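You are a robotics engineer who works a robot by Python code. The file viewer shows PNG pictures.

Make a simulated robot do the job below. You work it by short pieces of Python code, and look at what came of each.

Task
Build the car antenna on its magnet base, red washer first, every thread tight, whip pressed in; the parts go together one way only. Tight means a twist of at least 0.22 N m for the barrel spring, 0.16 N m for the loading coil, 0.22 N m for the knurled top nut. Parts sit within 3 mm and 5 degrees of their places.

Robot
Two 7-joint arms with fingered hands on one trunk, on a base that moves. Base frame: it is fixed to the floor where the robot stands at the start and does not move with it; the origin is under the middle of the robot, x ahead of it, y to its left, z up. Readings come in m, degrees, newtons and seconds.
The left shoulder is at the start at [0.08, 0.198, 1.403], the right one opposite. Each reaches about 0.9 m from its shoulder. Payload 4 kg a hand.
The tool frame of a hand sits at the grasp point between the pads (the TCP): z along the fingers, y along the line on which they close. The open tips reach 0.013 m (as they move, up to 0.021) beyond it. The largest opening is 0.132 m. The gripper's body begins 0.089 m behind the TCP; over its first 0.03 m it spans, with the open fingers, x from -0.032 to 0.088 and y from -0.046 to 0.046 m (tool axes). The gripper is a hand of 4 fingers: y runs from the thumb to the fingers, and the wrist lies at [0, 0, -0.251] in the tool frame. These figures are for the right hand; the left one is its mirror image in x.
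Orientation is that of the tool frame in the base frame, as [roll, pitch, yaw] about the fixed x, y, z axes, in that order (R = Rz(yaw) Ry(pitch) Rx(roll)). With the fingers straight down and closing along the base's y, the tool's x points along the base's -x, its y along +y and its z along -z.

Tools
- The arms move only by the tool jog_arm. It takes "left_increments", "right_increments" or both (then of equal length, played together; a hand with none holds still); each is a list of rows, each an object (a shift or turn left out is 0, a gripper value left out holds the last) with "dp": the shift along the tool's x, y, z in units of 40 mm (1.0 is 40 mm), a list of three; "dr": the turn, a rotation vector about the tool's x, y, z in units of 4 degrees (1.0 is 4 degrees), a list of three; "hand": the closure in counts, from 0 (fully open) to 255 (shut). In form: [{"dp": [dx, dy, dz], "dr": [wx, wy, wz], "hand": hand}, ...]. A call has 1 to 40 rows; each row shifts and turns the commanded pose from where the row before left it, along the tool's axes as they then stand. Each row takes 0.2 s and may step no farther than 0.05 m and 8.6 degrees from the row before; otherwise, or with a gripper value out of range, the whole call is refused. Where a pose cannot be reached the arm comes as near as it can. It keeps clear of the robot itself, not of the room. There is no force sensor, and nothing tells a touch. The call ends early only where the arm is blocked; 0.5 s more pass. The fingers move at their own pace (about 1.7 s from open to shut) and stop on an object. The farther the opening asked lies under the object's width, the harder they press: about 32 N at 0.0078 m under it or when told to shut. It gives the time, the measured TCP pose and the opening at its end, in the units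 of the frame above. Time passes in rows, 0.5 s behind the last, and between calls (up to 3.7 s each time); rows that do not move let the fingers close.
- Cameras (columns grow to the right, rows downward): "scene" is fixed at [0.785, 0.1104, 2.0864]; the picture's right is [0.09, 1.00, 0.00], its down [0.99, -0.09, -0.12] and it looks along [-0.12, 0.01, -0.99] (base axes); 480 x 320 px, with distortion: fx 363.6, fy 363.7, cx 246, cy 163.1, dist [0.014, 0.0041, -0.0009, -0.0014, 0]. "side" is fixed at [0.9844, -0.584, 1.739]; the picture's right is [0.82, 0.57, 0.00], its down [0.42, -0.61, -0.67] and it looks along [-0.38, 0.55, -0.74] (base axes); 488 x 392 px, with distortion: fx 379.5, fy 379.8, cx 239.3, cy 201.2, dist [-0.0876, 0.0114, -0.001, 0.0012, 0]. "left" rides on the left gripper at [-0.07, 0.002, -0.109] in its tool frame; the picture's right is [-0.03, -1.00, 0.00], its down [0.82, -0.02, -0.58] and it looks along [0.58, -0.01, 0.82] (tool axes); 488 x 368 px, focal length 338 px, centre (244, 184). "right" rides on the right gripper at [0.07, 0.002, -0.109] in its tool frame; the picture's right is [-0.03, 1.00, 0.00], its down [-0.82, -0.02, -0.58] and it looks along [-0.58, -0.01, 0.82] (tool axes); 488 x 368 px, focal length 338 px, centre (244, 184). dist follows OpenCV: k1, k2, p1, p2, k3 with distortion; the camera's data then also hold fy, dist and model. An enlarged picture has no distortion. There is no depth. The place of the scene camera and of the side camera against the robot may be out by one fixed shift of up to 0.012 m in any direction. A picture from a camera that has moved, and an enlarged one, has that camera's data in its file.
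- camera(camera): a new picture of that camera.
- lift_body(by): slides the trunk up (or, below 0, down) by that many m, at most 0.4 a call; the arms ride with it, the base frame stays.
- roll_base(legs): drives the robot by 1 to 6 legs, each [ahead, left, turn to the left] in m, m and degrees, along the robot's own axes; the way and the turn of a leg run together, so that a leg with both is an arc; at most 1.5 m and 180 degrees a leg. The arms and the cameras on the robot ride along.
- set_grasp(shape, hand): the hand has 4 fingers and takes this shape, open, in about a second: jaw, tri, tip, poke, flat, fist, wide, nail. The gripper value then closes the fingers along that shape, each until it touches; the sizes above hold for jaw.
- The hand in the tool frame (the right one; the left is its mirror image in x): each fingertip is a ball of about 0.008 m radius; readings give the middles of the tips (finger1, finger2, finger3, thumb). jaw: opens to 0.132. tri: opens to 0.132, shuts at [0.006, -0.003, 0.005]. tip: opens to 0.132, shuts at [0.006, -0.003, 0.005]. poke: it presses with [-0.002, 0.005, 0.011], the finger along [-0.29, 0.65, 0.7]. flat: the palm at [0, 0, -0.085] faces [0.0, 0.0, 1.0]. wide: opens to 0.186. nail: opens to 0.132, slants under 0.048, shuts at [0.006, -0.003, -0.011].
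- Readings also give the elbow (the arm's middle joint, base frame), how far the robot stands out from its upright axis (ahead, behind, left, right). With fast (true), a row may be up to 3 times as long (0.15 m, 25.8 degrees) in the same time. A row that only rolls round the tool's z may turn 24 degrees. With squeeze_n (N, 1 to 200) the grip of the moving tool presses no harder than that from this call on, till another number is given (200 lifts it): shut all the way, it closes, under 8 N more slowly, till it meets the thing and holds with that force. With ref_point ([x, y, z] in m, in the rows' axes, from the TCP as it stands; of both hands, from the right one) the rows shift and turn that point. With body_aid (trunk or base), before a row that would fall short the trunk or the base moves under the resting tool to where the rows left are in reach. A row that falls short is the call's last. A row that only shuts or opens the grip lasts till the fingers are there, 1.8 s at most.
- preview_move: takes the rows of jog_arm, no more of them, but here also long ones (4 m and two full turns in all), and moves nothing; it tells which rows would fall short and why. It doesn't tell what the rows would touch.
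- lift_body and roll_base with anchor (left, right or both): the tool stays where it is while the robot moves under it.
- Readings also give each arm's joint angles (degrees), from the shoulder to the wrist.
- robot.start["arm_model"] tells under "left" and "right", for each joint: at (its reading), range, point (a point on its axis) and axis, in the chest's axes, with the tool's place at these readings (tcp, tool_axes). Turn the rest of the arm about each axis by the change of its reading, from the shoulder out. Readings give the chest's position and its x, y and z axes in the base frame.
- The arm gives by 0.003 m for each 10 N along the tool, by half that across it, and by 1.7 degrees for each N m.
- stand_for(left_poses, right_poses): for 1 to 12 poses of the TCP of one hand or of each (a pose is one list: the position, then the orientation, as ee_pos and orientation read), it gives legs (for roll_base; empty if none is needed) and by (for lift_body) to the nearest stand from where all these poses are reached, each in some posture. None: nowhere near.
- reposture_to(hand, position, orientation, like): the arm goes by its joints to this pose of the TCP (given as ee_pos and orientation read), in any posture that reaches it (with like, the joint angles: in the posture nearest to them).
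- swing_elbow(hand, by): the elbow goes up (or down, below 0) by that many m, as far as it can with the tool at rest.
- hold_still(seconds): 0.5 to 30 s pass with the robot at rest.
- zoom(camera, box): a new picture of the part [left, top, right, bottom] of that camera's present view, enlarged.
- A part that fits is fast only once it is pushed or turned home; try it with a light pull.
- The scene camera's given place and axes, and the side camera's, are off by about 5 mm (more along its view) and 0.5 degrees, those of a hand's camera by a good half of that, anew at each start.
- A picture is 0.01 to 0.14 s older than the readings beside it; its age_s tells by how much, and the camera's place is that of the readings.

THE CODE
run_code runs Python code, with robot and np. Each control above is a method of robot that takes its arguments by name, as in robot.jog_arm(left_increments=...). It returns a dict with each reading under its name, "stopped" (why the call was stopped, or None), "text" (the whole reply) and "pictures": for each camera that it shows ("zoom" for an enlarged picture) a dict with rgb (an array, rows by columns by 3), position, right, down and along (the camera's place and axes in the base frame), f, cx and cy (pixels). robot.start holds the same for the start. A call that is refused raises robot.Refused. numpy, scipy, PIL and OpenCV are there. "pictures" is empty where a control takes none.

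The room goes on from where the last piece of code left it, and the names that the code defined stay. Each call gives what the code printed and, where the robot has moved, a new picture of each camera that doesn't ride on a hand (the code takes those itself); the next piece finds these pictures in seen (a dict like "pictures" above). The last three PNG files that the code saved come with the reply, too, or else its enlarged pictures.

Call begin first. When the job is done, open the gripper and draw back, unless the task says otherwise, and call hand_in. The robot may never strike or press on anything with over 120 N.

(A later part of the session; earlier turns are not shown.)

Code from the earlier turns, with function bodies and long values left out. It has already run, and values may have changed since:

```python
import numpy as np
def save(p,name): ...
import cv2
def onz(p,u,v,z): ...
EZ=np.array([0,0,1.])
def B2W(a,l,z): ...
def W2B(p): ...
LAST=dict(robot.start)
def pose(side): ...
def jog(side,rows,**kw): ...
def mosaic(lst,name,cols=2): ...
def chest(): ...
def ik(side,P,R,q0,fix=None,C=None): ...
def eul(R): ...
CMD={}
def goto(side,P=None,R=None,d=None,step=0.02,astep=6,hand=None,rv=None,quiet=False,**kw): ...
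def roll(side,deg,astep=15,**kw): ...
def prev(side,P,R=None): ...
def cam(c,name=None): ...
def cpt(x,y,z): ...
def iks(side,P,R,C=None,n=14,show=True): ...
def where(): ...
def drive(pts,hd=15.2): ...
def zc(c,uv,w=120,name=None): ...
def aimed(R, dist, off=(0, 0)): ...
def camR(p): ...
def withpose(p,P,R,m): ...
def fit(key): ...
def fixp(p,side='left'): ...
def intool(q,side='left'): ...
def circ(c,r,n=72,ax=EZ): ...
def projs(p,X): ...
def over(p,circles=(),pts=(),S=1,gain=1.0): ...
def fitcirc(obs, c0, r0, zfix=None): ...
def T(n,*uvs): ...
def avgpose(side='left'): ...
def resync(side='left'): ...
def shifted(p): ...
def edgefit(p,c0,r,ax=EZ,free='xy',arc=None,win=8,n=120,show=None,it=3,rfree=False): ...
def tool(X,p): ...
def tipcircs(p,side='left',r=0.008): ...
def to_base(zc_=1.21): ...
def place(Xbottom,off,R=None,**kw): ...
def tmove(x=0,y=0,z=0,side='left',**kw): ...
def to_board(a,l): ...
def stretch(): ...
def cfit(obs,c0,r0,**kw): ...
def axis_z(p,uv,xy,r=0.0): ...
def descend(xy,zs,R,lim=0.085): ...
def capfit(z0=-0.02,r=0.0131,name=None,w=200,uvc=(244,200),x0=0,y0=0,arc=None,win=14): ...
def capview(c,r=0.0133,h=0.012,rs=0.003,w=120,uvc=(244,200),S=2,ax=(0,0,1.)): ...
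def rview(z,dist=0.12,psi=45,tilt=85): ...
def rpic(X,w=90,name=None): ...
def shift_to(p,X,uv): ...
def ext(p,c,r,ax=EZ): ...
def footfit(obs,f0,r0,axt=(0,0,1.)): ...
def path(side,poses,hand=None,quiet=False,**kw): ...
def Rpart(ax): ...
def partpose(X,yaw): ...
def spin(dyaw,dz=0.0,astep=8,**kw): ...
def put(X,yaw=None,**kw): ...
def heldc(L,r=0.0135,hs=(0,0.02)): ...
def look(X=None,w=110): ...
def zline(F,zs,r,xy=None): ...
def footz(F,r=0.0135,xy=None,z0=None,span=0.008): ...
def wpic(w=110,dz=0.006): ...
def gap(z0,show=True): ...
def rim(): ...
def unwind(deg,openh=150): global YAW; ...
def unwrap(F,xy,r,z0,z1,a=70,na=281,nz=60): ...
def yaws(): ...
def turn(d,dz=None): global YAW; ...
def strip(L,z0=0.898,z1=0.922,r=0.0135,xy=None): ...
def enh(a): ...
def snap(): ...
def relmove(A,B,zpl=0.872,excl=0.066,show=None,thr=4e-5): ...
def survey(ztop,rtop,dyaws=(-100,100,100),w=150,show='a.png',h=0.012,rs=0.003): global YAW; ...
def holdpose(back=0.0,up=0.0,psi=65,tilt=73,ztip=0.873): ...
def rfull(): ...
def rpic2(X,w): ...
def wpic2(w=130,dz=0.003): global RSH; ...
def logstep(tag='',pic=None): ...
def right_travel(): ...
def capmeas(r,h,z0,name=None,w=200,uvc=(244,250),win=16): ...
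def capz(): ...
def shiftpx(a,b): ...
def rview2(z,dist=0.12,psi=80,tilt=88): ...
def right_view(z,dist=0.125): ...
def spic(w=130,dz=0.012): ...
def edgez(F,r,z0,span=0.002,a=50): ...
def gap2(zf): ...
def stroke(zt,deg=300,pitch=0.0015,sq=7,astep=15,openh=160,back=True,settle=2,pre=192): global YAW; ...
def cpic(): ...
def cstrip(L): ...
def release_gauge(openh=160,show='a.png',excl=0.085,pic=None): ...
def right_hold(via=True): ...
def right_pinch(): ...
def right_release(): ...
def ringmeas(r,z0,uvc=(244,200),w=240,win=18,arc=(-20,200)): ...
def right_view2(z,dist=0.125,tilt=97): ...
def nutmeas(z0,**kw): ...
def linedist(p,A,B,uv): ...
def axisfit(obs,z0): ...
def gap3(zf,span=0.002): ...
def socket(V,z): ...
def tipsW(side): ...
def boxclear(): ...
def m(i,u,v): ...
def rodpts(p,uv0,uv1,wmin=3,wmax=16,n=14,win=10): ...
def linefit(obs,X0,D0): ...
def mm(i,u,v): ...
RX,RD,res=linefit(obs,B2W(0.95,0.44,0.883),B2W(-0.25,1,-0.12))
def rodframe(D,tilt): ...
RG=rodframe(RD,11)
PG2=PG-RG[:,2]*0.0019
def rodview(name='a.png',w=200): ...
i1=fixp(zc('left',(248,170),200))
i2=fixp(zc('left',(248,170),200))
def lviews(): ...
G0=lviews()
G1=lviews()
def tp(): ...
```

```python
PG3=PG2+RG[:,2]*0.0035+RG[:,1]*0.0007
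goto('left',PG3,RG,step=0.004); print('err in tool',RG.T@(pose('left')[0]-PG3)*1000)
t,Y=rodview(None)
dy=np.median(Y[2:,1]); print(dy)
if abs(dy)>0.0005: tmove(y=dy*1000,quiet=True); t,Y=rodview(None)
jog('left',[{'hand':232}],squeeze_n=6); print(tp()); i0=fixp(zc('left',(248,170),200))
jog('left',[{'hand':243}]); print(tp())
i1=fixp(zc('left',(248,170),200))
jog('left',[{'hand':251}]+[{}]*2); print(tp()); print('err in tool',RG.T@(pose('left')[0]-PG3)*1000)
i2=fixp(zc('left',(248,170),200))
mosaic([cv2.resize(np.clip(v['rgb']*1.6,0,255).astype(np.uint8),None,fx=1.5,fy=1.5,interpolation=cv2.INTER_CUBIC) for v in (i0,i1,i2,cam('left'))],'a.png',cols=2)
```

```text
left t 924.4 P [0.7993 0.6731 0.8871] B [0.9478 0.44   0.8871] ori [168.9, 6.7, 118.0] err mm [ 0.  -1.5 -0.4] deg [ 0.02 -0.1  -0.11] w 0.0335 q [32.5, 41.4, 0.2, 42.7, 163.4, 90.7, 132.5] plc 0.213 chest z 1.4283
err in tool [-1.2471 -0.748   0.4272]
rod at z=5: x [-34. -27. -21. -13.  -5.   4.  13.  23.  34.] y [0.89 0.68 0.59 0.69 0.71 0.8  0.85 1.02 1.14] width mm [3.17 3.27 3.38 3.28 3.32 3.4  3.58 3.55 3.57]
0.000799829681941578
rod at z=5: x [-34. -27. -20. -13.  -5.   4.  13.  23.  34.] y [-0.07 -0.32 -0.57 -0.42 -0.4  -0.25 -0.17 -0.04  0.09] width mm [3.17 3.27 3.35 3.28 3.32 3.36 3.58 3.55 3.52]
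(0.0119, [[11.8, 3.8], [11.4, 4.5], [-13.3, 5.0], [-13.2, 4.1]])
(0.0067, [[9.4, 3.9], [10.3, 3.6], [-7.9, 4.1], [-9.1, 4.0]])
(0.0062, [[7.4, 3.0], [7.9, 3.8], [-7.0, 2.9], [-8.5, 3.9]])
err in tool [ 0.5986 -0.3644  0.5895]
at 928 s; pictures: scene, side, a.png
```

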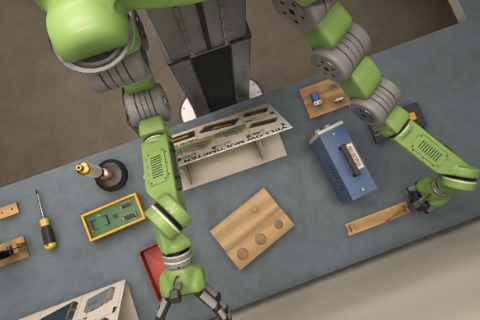

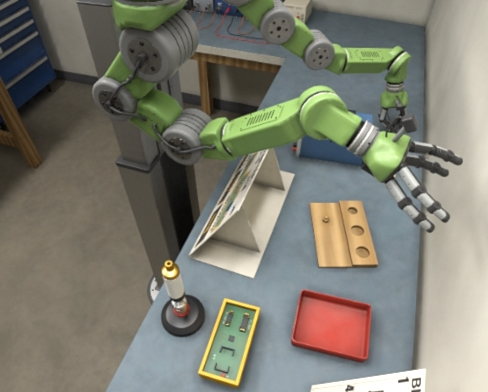

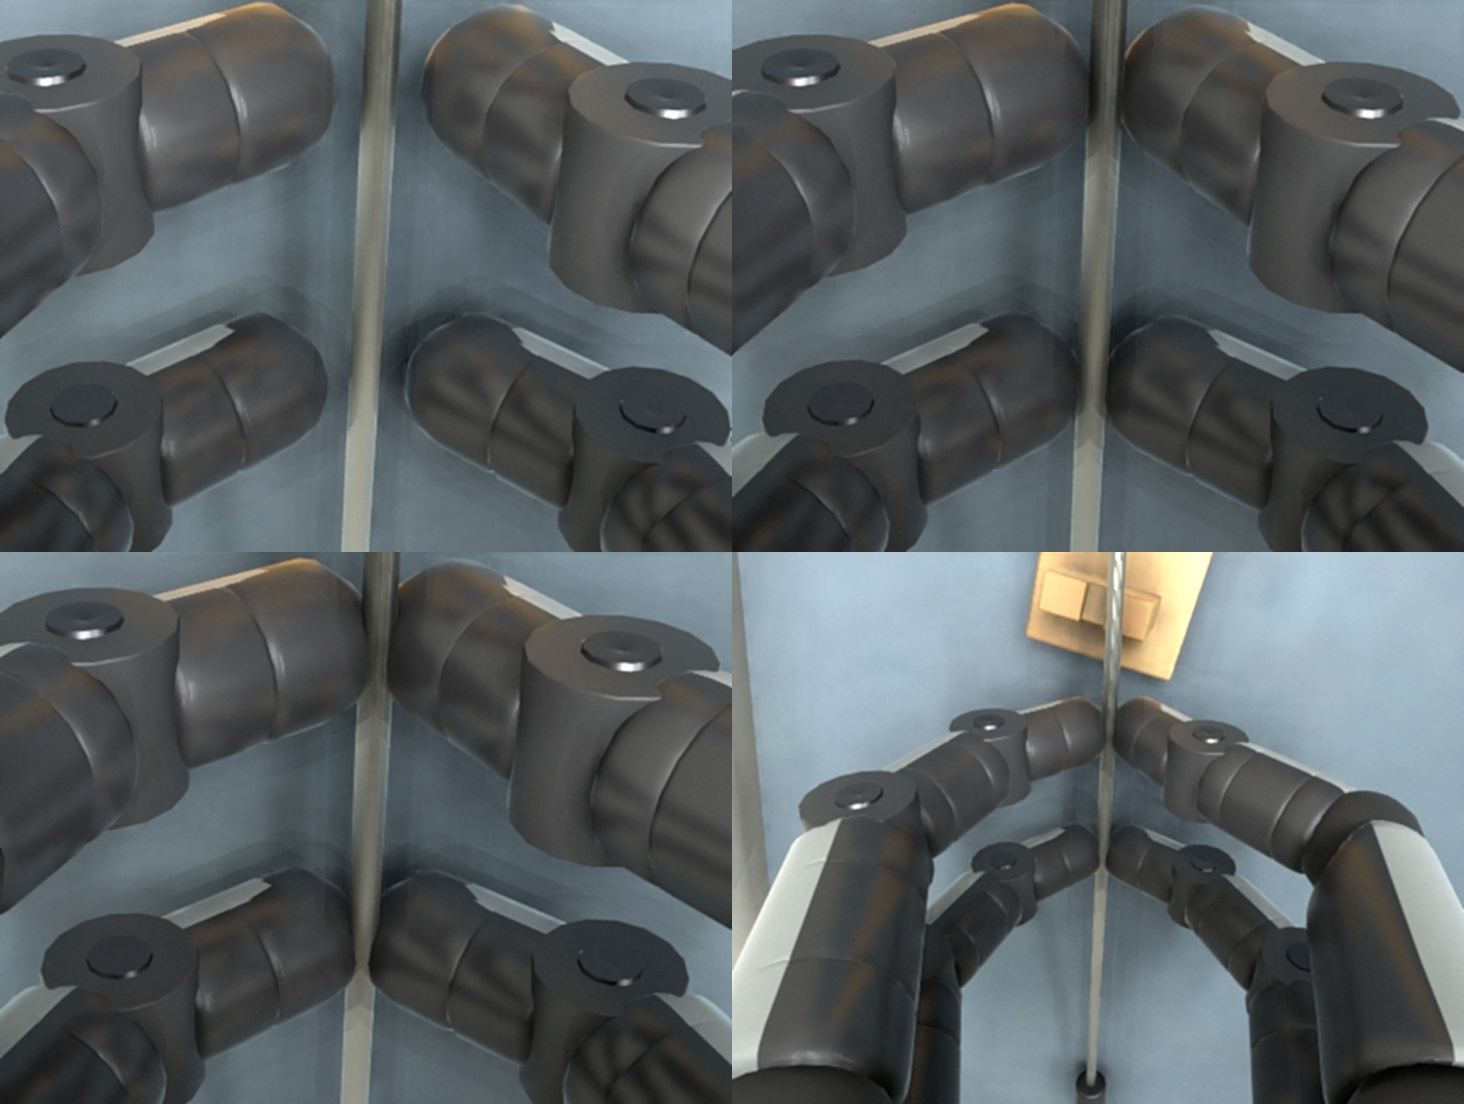

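```python
def lviews():
    f=fixp(cam('left')); a=fixp(zc('left',(243,345),70)); b=fixp(zc('left',(250,40),110)); c=fixp(zc('left',(248,160),170))
    return [f,a,b,c]
G0=lviews()
goto('left',d=[0,0,0.005],step=0.001); print(tp())
G1=lviews()
mosaic([np.clip(v['rgb']*1.4,0,255).astype(np.uint8) for v in G0[1:]+G1[1:]],'a.png',cols=3)
```

```text
left t 929.8 P [0.7996 0.6746 0.892 ] B [0.9485 0.4414 0.892 ] ori [169.0, 6.7, 118.0] err mm [-0.3 -0.3 -0.7] deg [-0.02 -0.01 -0.12] w 0.0058 q [32.5, 41.1, 0.8, 43.3, 162.9, 91.8, 132.2] plc 0.213 chest z 1.4283
(0.0058, [[7.4, 3.0], [7.9, 3.8], [-7.0, 2.9], [-6.7, 4.3]])
at 930 s; pictures: scene, side, a.png
```

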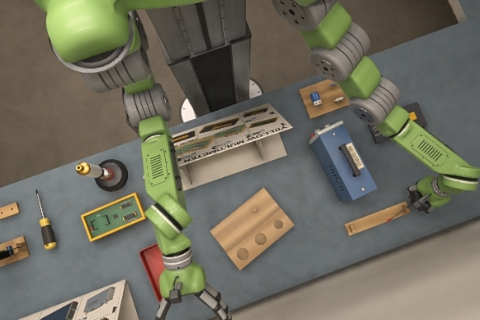

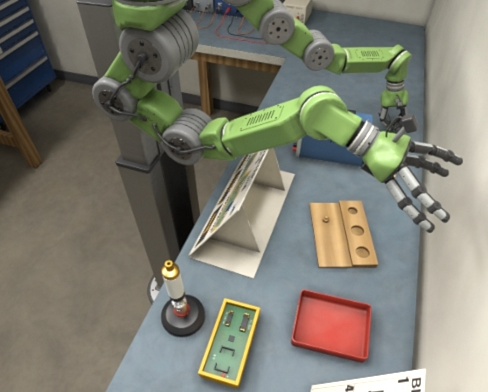

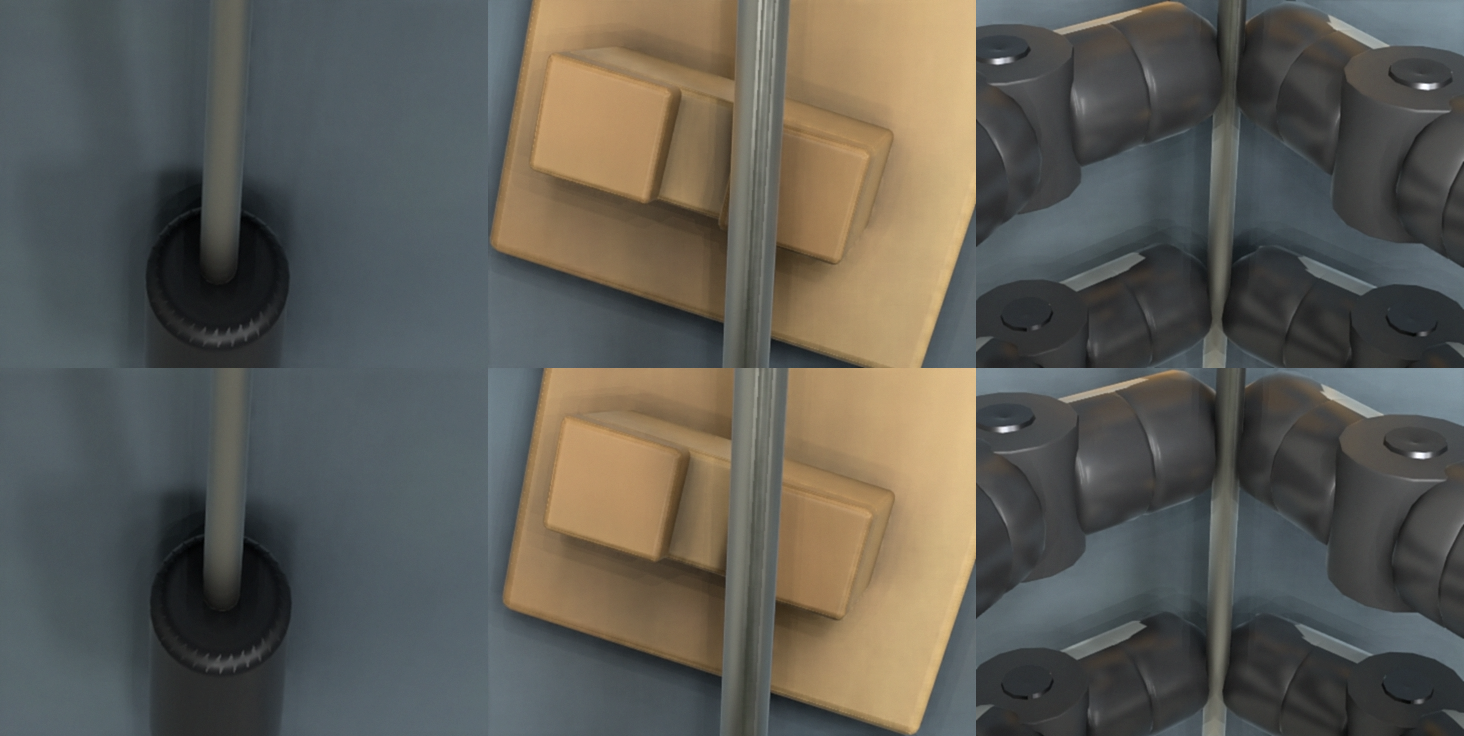

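```python
goto('left',d=[0,0,0.004],step=0.001); print(tp())
G2=lviews()
mosaic([np.clip(v['rgb']*1.4,0,255).astype(np.uint8) for v in G1[1:]+G2[1:]],'a.png',cols=3)
```

```text
left t 930.9 P [0.7997 0.6747 0.8961] B [0.9486 0.4414 0.8961] ori [169.0, 6.7, 118.0] err mm [-0.2 -0.2 -0.6] deg [-0.02 -0.01 -0.12] w 0.0001 q [32.5, 40.9, 1.2, 43.7, 162.5, 92.7, 131.9] plc 0.213 chest z 1.4283
(0.0001, [[5.0, 3.6], [4.5, 5.1], [-3.2, 3.9], [-5.6, 3.9]])
at 931 s; pictures: scene, side, a.png
```

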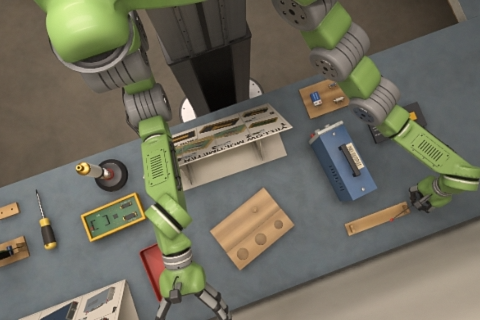

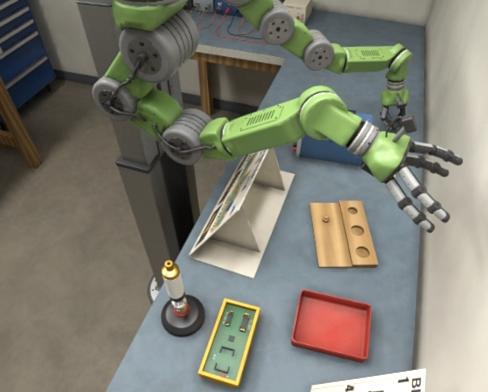

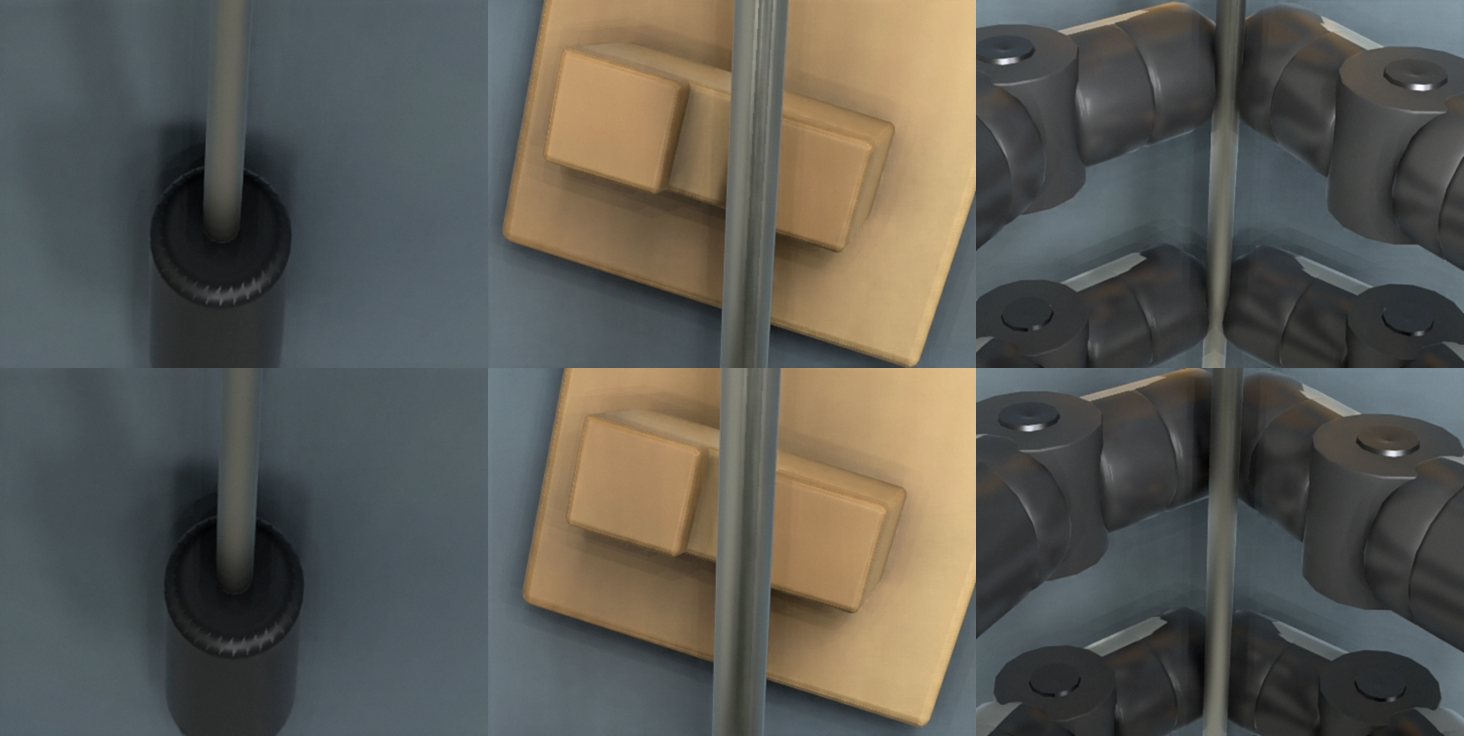

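```python
jog('left',[{'hand':255}],squeeze_n=6); print(tp())
resync()
GB=np.array([0.018,0,-0.005])   # groove of the plug-side pair, tool frame
def groove(): P,R=CMD['left']; return P+R@GB
def togroove(X,R,**kw): return goto('left',X-R@GB,R,**kw)
print(W2B(groove()))
g=W2B(groove())
togroove(B2W(g[0],g[1]-0.003,0.912),CMD['left'][1],step=0.002)
ims=[cam('left')['rgb']]
def dirv(yaw,slope): return np.array([np.cos(np.radians(yaw))*np.cos(np.radians(slope)),np.sin(np.radians(yaw))*np.cos(np.radians(slope)),-np.sin(np.radians(slope))])
R1=rodframe(dirv(115,9),8)
togroove(B2W(0.955,0.42,0.912),R1,step=0.004,astep=1); print(boxclear())
ims.append(cam('left')['rgb'])
mosaic([np.clip(i*1.3,0,255).astype(np.uint8) for i in ims],'a.png')
```

```text
(0.0001, [[4.8, 5.3], [6.9, 5.9], [-4.5, 5.0], [-3.8, 5.2]])
[0.9439 0.4597 0.8988]
left t 933.3 P [0.8    0.6727 0.91  ] B [0.9484 0.4394 0.91  ] ori [168.9, 6.7, 118.0] err mm [-0.6  0.4  0.8] deg [ 0.05 -0.03  0.06] w 0.0001 q [32.3, 38.6, 3.5, 47.0, 160.6, 96.9, 131.0] plc 0.208 chest z 1.4283
left t 935.7 P [0.8202 0.6397 0.9112] B [0.9592 0.4023 0.9112] ori [171.8, 8.7, 114.8] err mm [0.3 0.5 1.3] deg [ 0.36 -0.05 -0.17] w 0.0001 q [29.1, 41.1, 3.0, 43.8, 160.3, 99.7, 129.9] plc 0.206 chest z 1.4283
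0.116
at 936 s; pictures: scene, side, a.png
```

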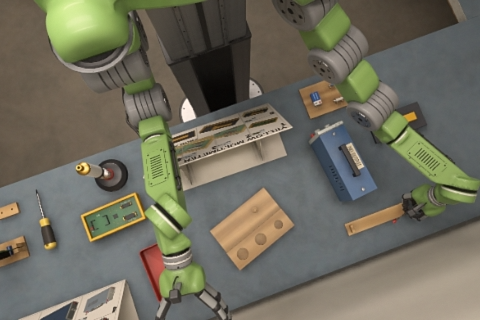

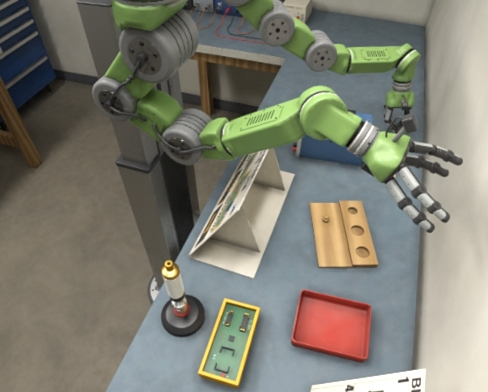

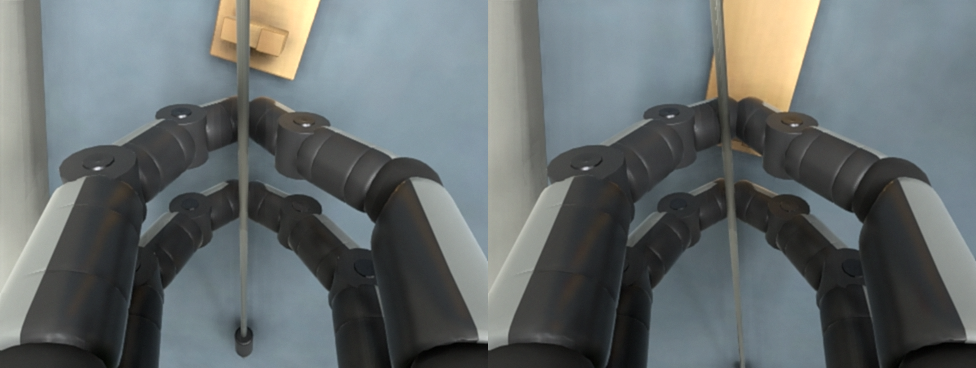

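```python
A=zc('scene',(425,205),110); Bp=zc('side',(400,120),110); Lz=fixp(zc('left',(254,335),90))
mosaic([A['rgb'],Bp['rgb'],np.clip(Lz['rgb']*1.5,0,255).astype(np.uint8)],'a.png',cols=3)
print('ferrule root G0',W2B(onz(G0[1],218,275,0.8686)),'G2',W2B(onz(G2[1],234,215,0.8700)))
```

```text
ferrule root G0 [0.9185 0.5778 0.8686] G2 [0.9195 0.5797 0.87  ]
at 936 s; pictures: a.png
```

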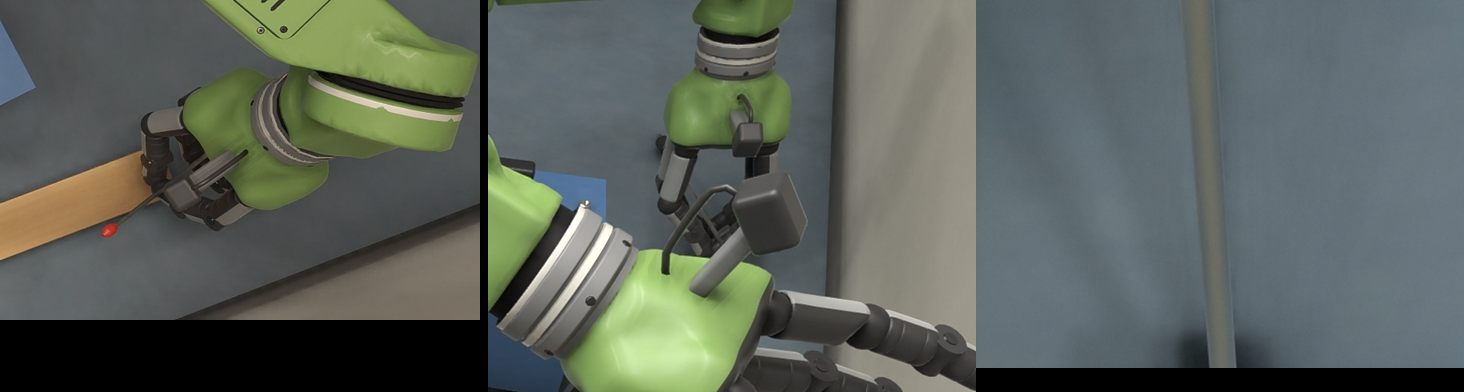

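```python
R1=rodframe(dirv(118.5,6),9)
togroove(B2W(0.9468,0.46,0.912),R1,step=0.005,astep=1)
togroove(B2W(0.9468,0.46,0.890),R1,step=0.003)
a=fixp(zc('left',(250,45),120)); b=fixp(cam('left'))
mosaic([np.clip(i['rgb']*1.2,0,255).astype(np.uint8) for i in (a,b)],'a.png')
for l in (0.361,0.40):
  for tl in (8,14,20):
    for zc_ in (1.428,1.39):
        D=dirv(118.5,6.7); Rw=rodframe(dirv(118.5,6.7+28),tl)
        X=RX+RD*(l-W2B(RX)[1])/W2B(RD)[1]
        C=(chest()[0]*[1,1,0]+[0,0,zc_],chest()[1])
        q,e=ik('left',X,Rw,LAST['left_joint angles'],C=C); print(l,tl,zc_,np.round(q),round(e,2))
```

```text
left t 938.0 P [0.8015 0.6745 0.9099] B [0.9503 0.4408 0.9099] ori [170.9, 6.1, 118.4] err mm [-1.  -1.8  0.9] deg [-0.04 -0.14 -0.09] w 0.0001 q [31.8, 42.5, 2.0, 42.5, 159.7, 96.1, 132.0] plc 0.217 chest z 1.4283
left t 939.9 P [0.8019 0.6759 0.8873] B [0.9511 0.442  0.8873] ori [170.9, 6.2, 118.5] err mm [-0.6 -0.4  0.3] deg [-0.13 -0.18  0.01] w 0.0001 q [31.9, 46.1, -1.8, 37.2, 162.8, 89.0, 134.0] plc 0.225 chest z 1.4278
0.361 8 1.428 [ 32.  44. -12.  61. 164. 120. 125.] 8.01
0.361 8 1.39 [ 33.  45. -12.  62. 164. 124. 123.] 6.18
0.361 14 1.428 [ 32.  40. -12.  69. 164. 118. 128.] 9.09
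0.361 14 1.39 [ 32.  41. -12.  71. 164. 123. 126.] 7.34
0.361 20 1.428 [ 31.  36. -12.  76. 164. 116. 133.] 10.35
0.361 20 1.39 [ 32.  37. -12.  79. 164. 121. 131.] 8.67
0.4 8 1.428 [ 36.  46. -12.  57. 164. 119. 121.] 8.38
0.4 8 1.39 [ 36.  48. -12.  58. 164. 123. 119.] 6.53
0.4 14 1.428 [ 35.  42. -12.  65. 164. 118. 124.] 9.42
0.4 14 1.39 [ 36.  44. -12.  67. 164. 123. 122.] 7.63
0.4 20 1.428 [ 35.  38. -12.  72. 164. 117. 128.] 10.69
0.4 20 1.39 [ 36.  40. -12.  74. 164. 122. 126.] 8.98
at 940 s; pictures: scene, side, a.png
```

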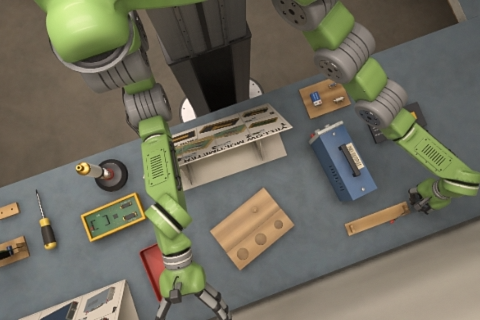

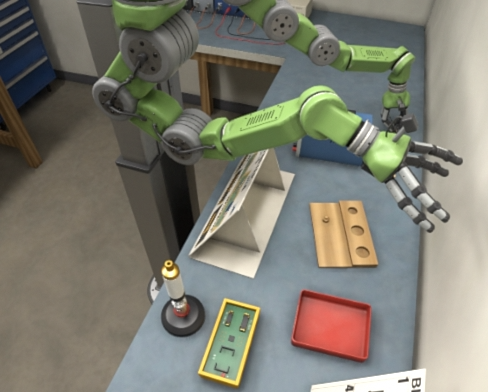

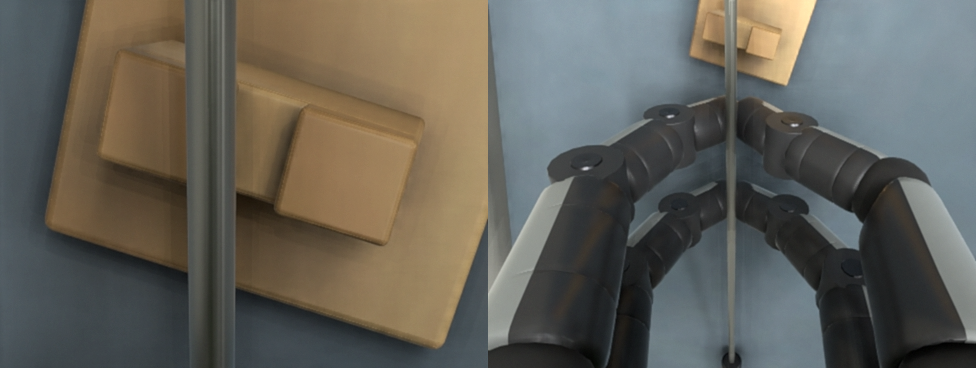

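```python
goto('left',d=B2W(-0.001,0,-0.004),step=0.002,quiet=True); ims=[zc('left',(250,45),120)]
goto('left',d=B2W(0,0,-0.004),step=0.002,quiet=True); ims.append(zc('left',(250,45),120))
goto('left',d=B2W(0,0,-0.003),step=0.002); ims.append(zc('left',(250,45),120)); ims.append(cam('left'))
print(np.round([W2B(x)*1000 for x in tipsW('left')],1))
mosaic([np.clip(i['rgb']*1.2,0,255).astype(np.uint8) for i in ims],'a.png')
```

```text
left t 943.2 P [0.8005 0.6762 0.8773] B [0.9498 0.4427 0.8773] ori [170.9, 6.1, 118.5] err mm [-1.1  0.1  1.3] deg [-0.04 -0.14  0.01] w 0.0001 q [31.9, 47.6, -3.5, 34.9, 164.1, 85.8, 134.7] plc 0.227 chest z 1.4278
[[959.5 425.9 874.8]
 [951.3 460.5 870.5]
 [943.6 459.2 871.2]
 [951.1 424.4 873.5]]
at 943 s; pictures: scene, side, a.png
```

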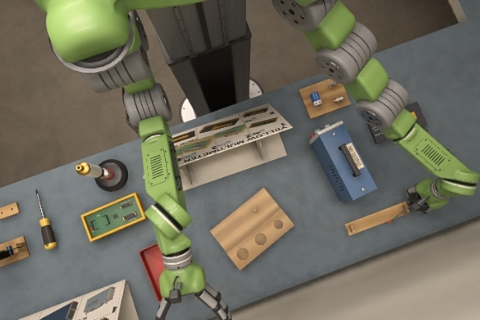

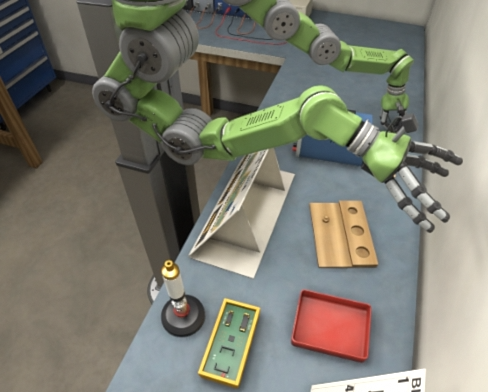

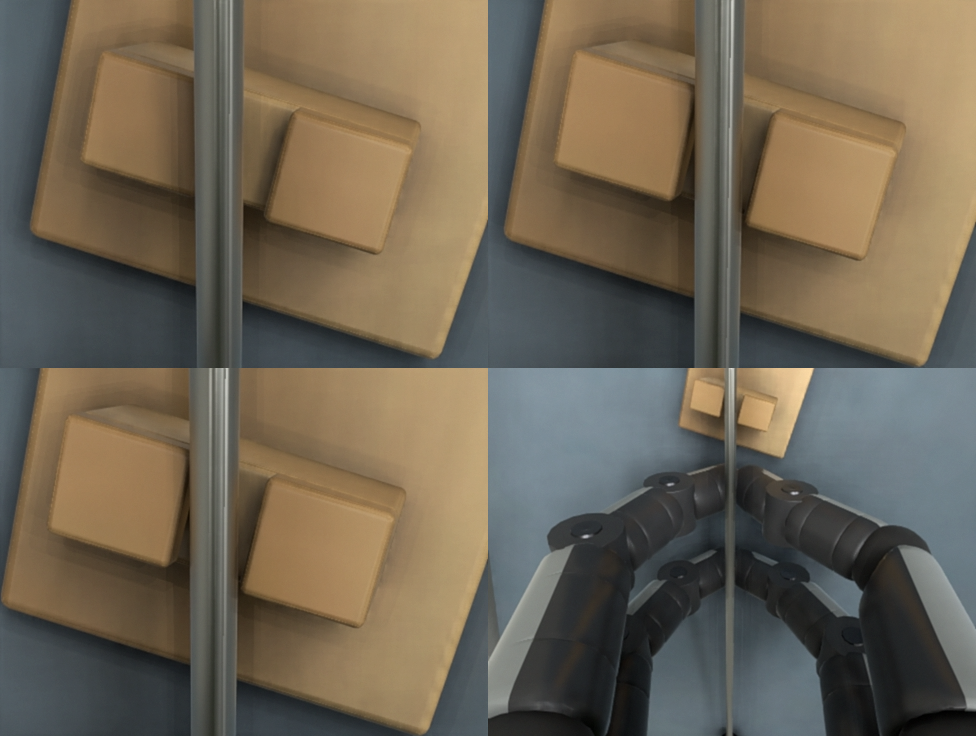

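```python
goto('left',d=[0,0,0.002],quiet=True); jog('left',[{'hand':228}]); goto('left',d=[0,0,0.006],step=0.003,quiet=True); jog('left',[{'hand':200}])
tmove(z=-45,step=0.008)
save(cam('left'),'a.png')
D=dirv(118.5,6.0); X=B2W(0.9618,0.3975,0.8855)
for s in (-0.037,0.0):
  for tl in (0,10):
    Rw=rodframe(dirv(118.5,6+28),tl)
    for fl in (0,1):
        print(s,tl,'flip',fl); iks('left',X+D*s,Rw@np.diag([-1,-1,1]) if fl else Rw,n=24)
```

```text
left t 948.3 P [0.7924 0.6775 0.9271] B [0.9423 0.446  0.9271] ori [171.0, 6.1, 118.6] err mm [-0.8  0.7 -1.1] deg [-0.09 -0.05  0.1 ] w 0.027 q [32.6, 38.6, 5.8, 48.2, 156.3, 103.6, 128.7] plc 0.21 chest z 1.4249
-0.037 0 flip 0
-0.037 0 flip 1
-0.037 10 flip 0
-0.037 10 flip 1
0.0 0 flip 0
0.0 0 flip 1
0.0 10 flip 0
0.0 10 flip 1
at 948 s; pictures: scene, side, a.png
```

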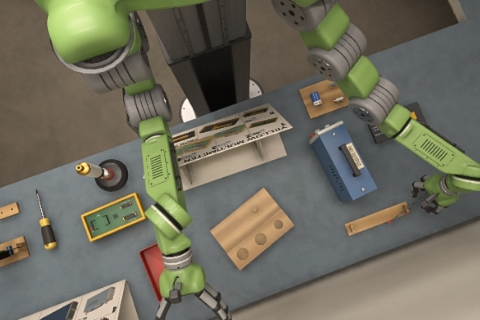

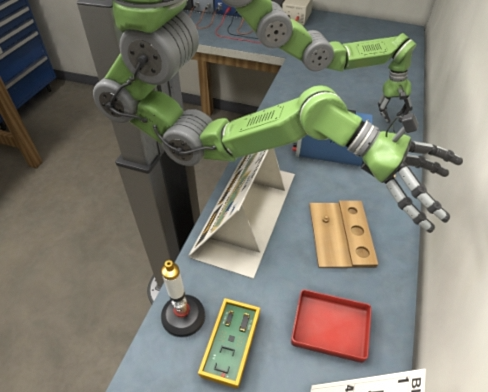

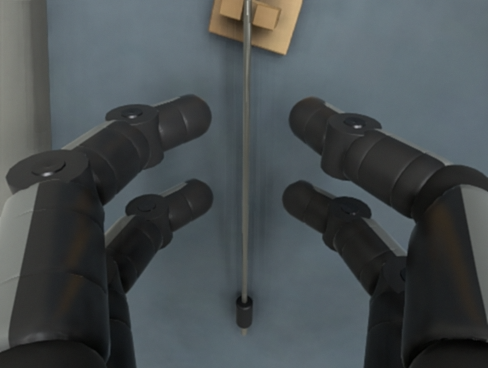

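```python
NOTCH=B2W(0.9618,0.3975,0.8855)
def whipline(drag,yaw,slope=None):
    """hand pose for a pinch on the rod, 36 mm + drag before the notch"""
    s=0.2105-drag  # notch to the ferrule's lower edge
    sl=np.degrees(np.arcsin((0.8855-0.8593-0.00635)/s)) if slope is None else slope
    D=dirv(yaw,sl); R=rodframe(D,4); X=NOTCH-D*(0.036+drag)
    return X-R[:,2]*0.0035,R,sl
P,R,sl=whipline(0,118.6); print(sl,W2B(P))
goto('left',P-R[:,2]*0.035,R,step=0.012,astep=3,hand=195); print(boxclear())
goto('left',P,R,step=0.005); print('err in tool',R.T@(pose('left')[0]-P)*1000, boxclear())
t,Y=rodview('a.png',w=280)
```

```text
5.410990886709579 [0.9698 0.3629 0.8924]
left t 950.2 P [0.8368 0.6064 0.9268] B [0.9665 0.3658 0.9268] ori [175.8, 5.5, 118.7] err mm [-0.2  0.2 -0.3] deg [ 0.02 -0.22  0.12] w 0.0301 q [23.4, 39.8, 5.8, 46.4, 151.8, 107.6, 136.1] plc 0.188 chest z 1.4249
0.112
left t 952.0 P [0.8403 0.6049 0.8907] B [0.9695 0.3634 0.8907] ori [175.8, 5.5, 118.7] err mm [-0.4  0.4 -1.7] deg [ 0.02 -0.22  0.12] w 0.0302 q [23.1, 44.2, 0.2, 39.9, 156.7, 97.1, 140.4] plc 0.194 chest z 1.4249
err in tool [ 0.7292 -0.2735  1.5939] 0.104
rod at z=5: x [-34. -28. -21. -13.  -5.   4.  13.  23.  34.] y [1.36 1.9  1.74 1.64 1.5  1.3  1.17 1.03 0.88] width mm [3.72 3.45 3.51 3.43 3.39 3.46 3.84 3.75 3.65]
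at 952 s; pictures: scene, side, a.png
```

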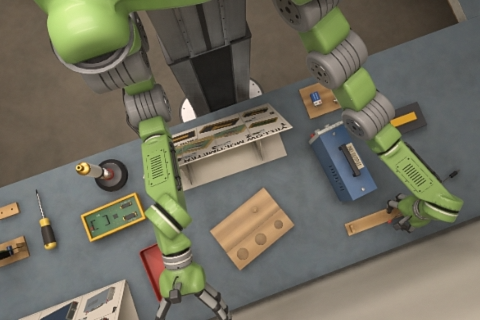

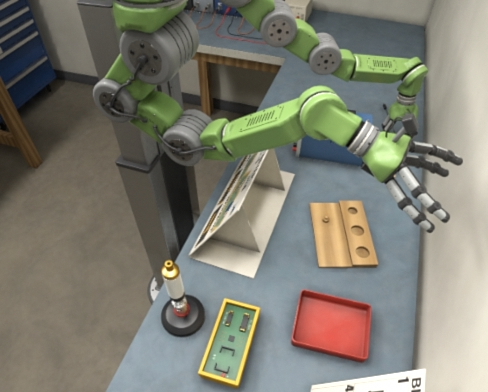

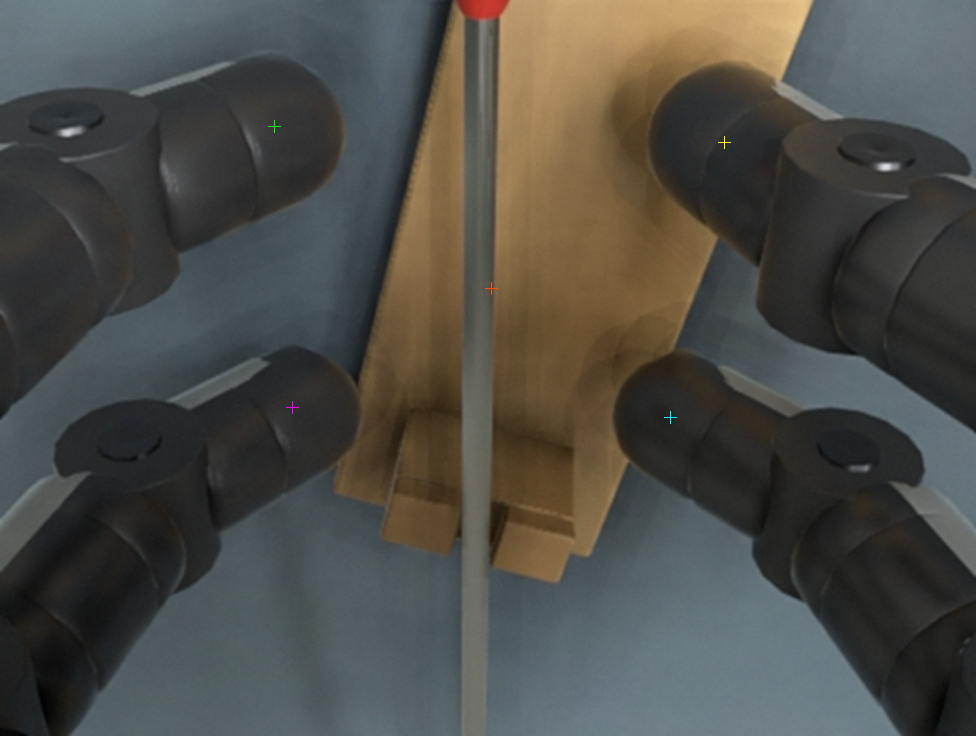

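```python
tmove(y=1.4,z=-1.3,quiet=True); roll('left',-0.9,quiet=True)
print('err in tool',R.T@(pose('left')[0]-P)*1000); t,Y=rodview(None,w=280)
jog('left',[{'hand':232}],squeeze_n=6); jog('left',[{'hand':243}]); print(tp()); jog('left',[{'hand':251}]); print(tp())
ims=[fixp(zc('left',(248,170),280))]
Pc,Rc=CMD['left']; yaw0=np.degrees(np.arctan2(Rc[1,0],Rc[0,0])); P0_,R0_,_=whipline(0,yaw0); off=Pc-P0_; print(yaw0,off)
def dragto(d0,d1,y0,y1,n):
    return path('left',[(whipline(d,y)[0]+off,whipline(d,y)[1]) for d,y in zip(np.linspace(d0,d1,n+1)[1:],np.linspace(y0,y1,n+1)[1:])])
dragto(0,0.04,yaw0,yaw0-1,8); print(tp(),boxclear())
ims.append(fixp(zc('left',(248,170),280))); ims.append(cam('left')); ims.append(zc('scene',(415,205),130))
mosaic([np.clip(i['rgb']*1.3,0,255).astype(np.uint8) for i in ims],'a.png')
```

```text
err in tool [ 0.485   2.3544 -1.3206]
rod at z=5: x [-34. -27. -21. -13.  -5.   4.  13.  23.  34.] y [ 1.82 -0.47 -0.51 -0.51 -0.58 -0.54 -0.63 -0.65 -0.65] width mm [2.32 3.4  3.46 3.43 3.55 3.46 3.6  3.62 3.58]
(0.0071, [[5.5, 1.8], [4.7, 1.6], [-5.0, 2.5], [-6.9, 3.0]])
(0.0, [[4.8, 5.3], [2.6, 3.6], [-2.0, 2.6], [-4.8, 4.9]])
119.50191957943495 [0.0006 0.0005 0.0014]
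left t 958.6 P [0.861  0.5691 0.8994] B [0.9801 0.3234 0.8994] ori [175.9, 6.2, 118.4] err mm [ 0.9 -1.   0.2] deg [ 0.47  0.14 -0.09] w 0.0 q [19.3, 41.8, 2.1, 43.0, 155.7, 100.2, 142.9] plc 0.178 chest z 1.4235
(0.0, [[4.0, 4.4], [4.8, 5.9], [-4.2, 5.0], [-4.8, 4.9]]) 0.098
at 959 s; pictures: scene, side, a.png
```

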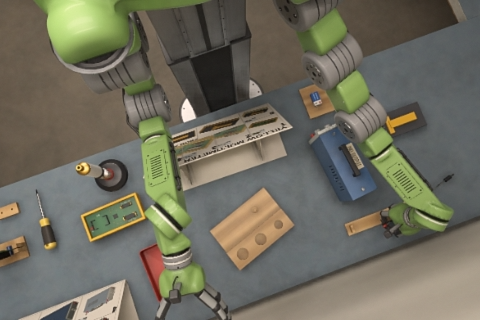

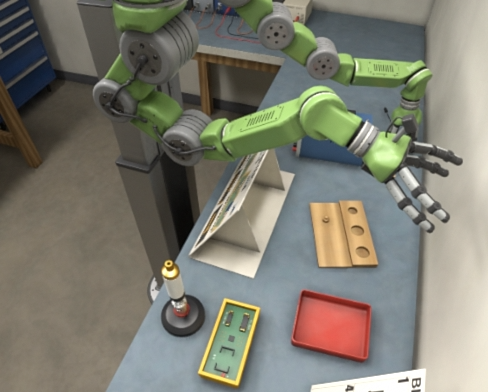

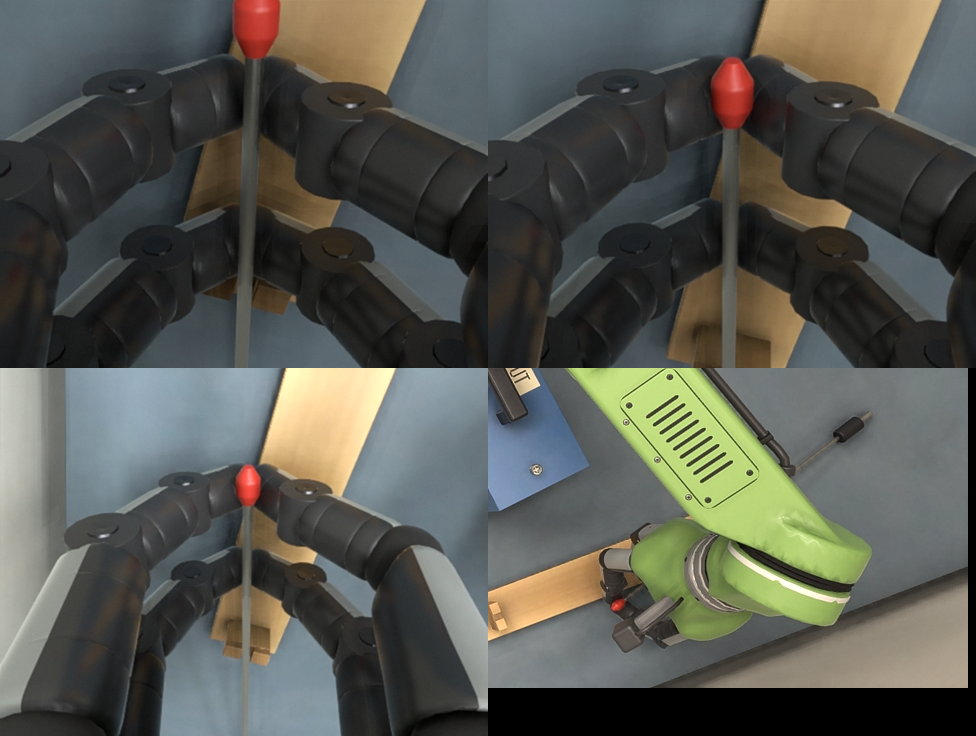

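```python
ims=[fixp(zc('left',(248,170),280))]
Dh=dirv(118.4,0)
for k in range(2):
    goto('left',d=-Dh*0.02+EZ*0.003,step=0.004); ims.append(fixp(zc('left',(248,170),280))); print(boxclear())
    r=ims[-1]['rgb'].astype(int); m=(r[...,0]>110)&(r[...,0]>2.2*r[...,1]); vv=np.where(m.any(1))[0]; print('knob rows',vv.min() if len(vv) else None,vv.max() if len(vv) else None)
    if not len(vv) or vv.max()>150: break
ims.append(zc('scene',(415,205),130))
mosaic([np.clip(i['rgb']*1.3,0,255).astype(np.uint8) for i in ims],'a.png')
```

```text
left t 960.1 P [0.8697 0.5512 0.9031] B [0.9838 0.3039 0.9031] ori [175.9, 6.3, 118.5] err mm [ 0.1 -1.4  0.9] deg [0.39 0.1  0.01] w 0.0 q [17.2, 40.6, 2.9, 44.4, 155.0, 101.4, 144.6] plc 0.169 chest z 1.4235
0.096
knob rows 60 118
left t 961.7 P [0.8804 0.5345 0.905 ] B [0.9897 0.285  0.905 ] ori [175.9, 6.3, 118.5] err mm [ 1.2 -0.5 -0.2] deg [0.39 0.1  0.01] w 0.0 q [15.1, 39.9, 3.5, 45.5, 154.5, 102.3, 146.4] plc 0.161 chest z 1.4235
0.097
knob rows 63 119
at 962 s; pictures: scene, side, a.png
```

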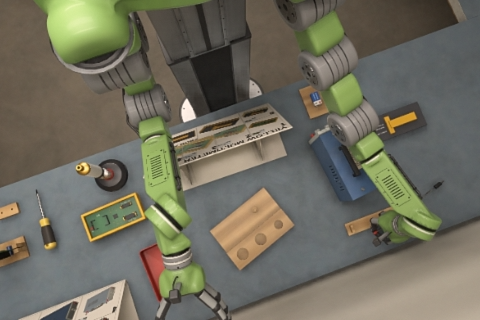

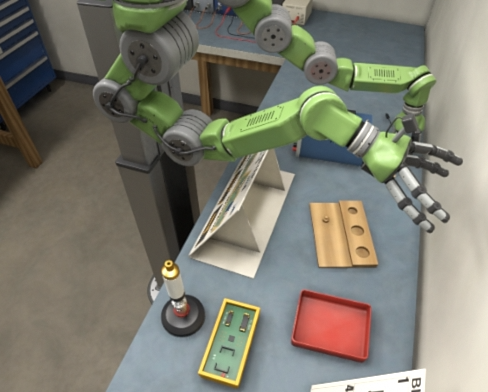

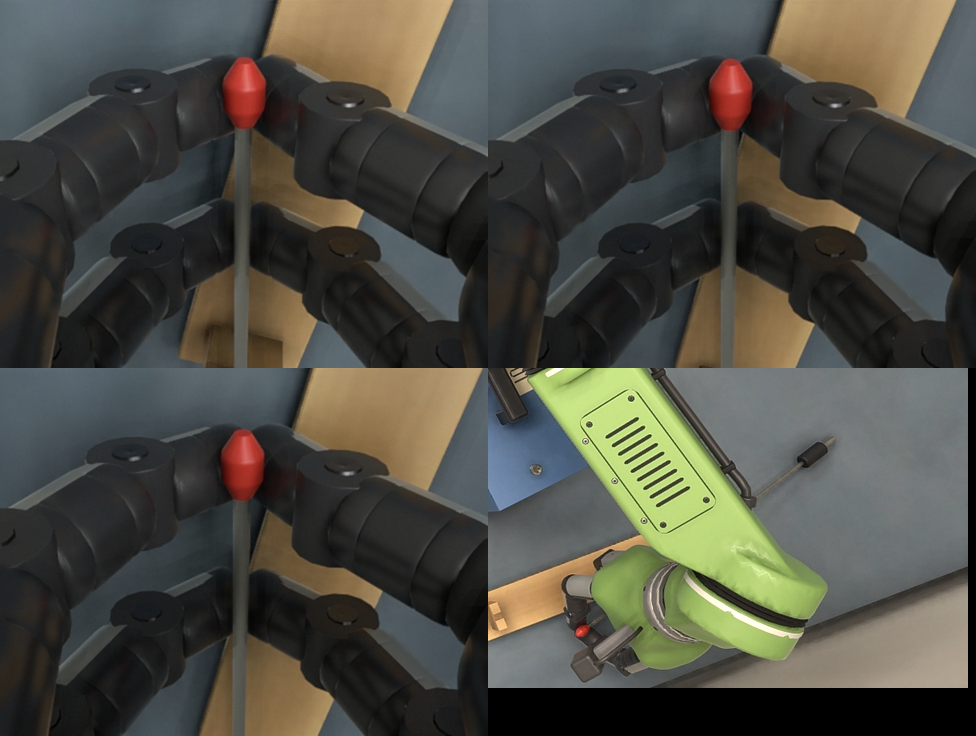

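```python
def knob(im):
    r=im['rgb'].astype(int); m=(r[...,0]>100)&(r[...,0]>2.2*r[...,1])
    if m.sum()<20: return None
    vv,uu=np.where(m); return (round(uu.mean(),1),round(vv.mean(),1),vv.min(),vv.max(),int(m.sum()))
def kviews():
    a=fixp(zc('left',(248,120),120)); b=fixp(zc('left',(245,322),120)); print('knob',knob(a)); return [a,b]
K=kviews()
goto('left',d=[0,0,-0.006],step=0.002,quiet=True); K+=kviews()
goto('left',d=[0,0,-0.008],step=0.002); K+=kviews()
mosaic([np.clip(i['rgb']*1.3,0,255).astype(np.uint8) for i in K[::2]+K[1::2]],'a.png',cols=3)
```

```text
knob (np.float64(243.2), np.float64(178.5), np.int64(101), np.int64(265), 9125)
knob (np.float64(241.1), np.float64(159.5), np.int64(81), np.int64(248), 9825)
left t 964.0 P [0.8788 0.5346 0.891 ] B [0.9882 0.2855 0.891 ] ori [176.0, 6.1, 118.5] err mm [-0.4 -0.4 -0.2] deg [ 0.51  0.28 -0.  ] w 0.0 q [15.1, 42.1, 1.1, 42.3, 156.6, 97.8, 148.0] plc 0.165 chest z 1.4235
knob (np.float64(246.5), np.float64(199.5), np.int64(111), np.int64(290), 12078)
at 964 s; pictures: scene, side, a.png
```

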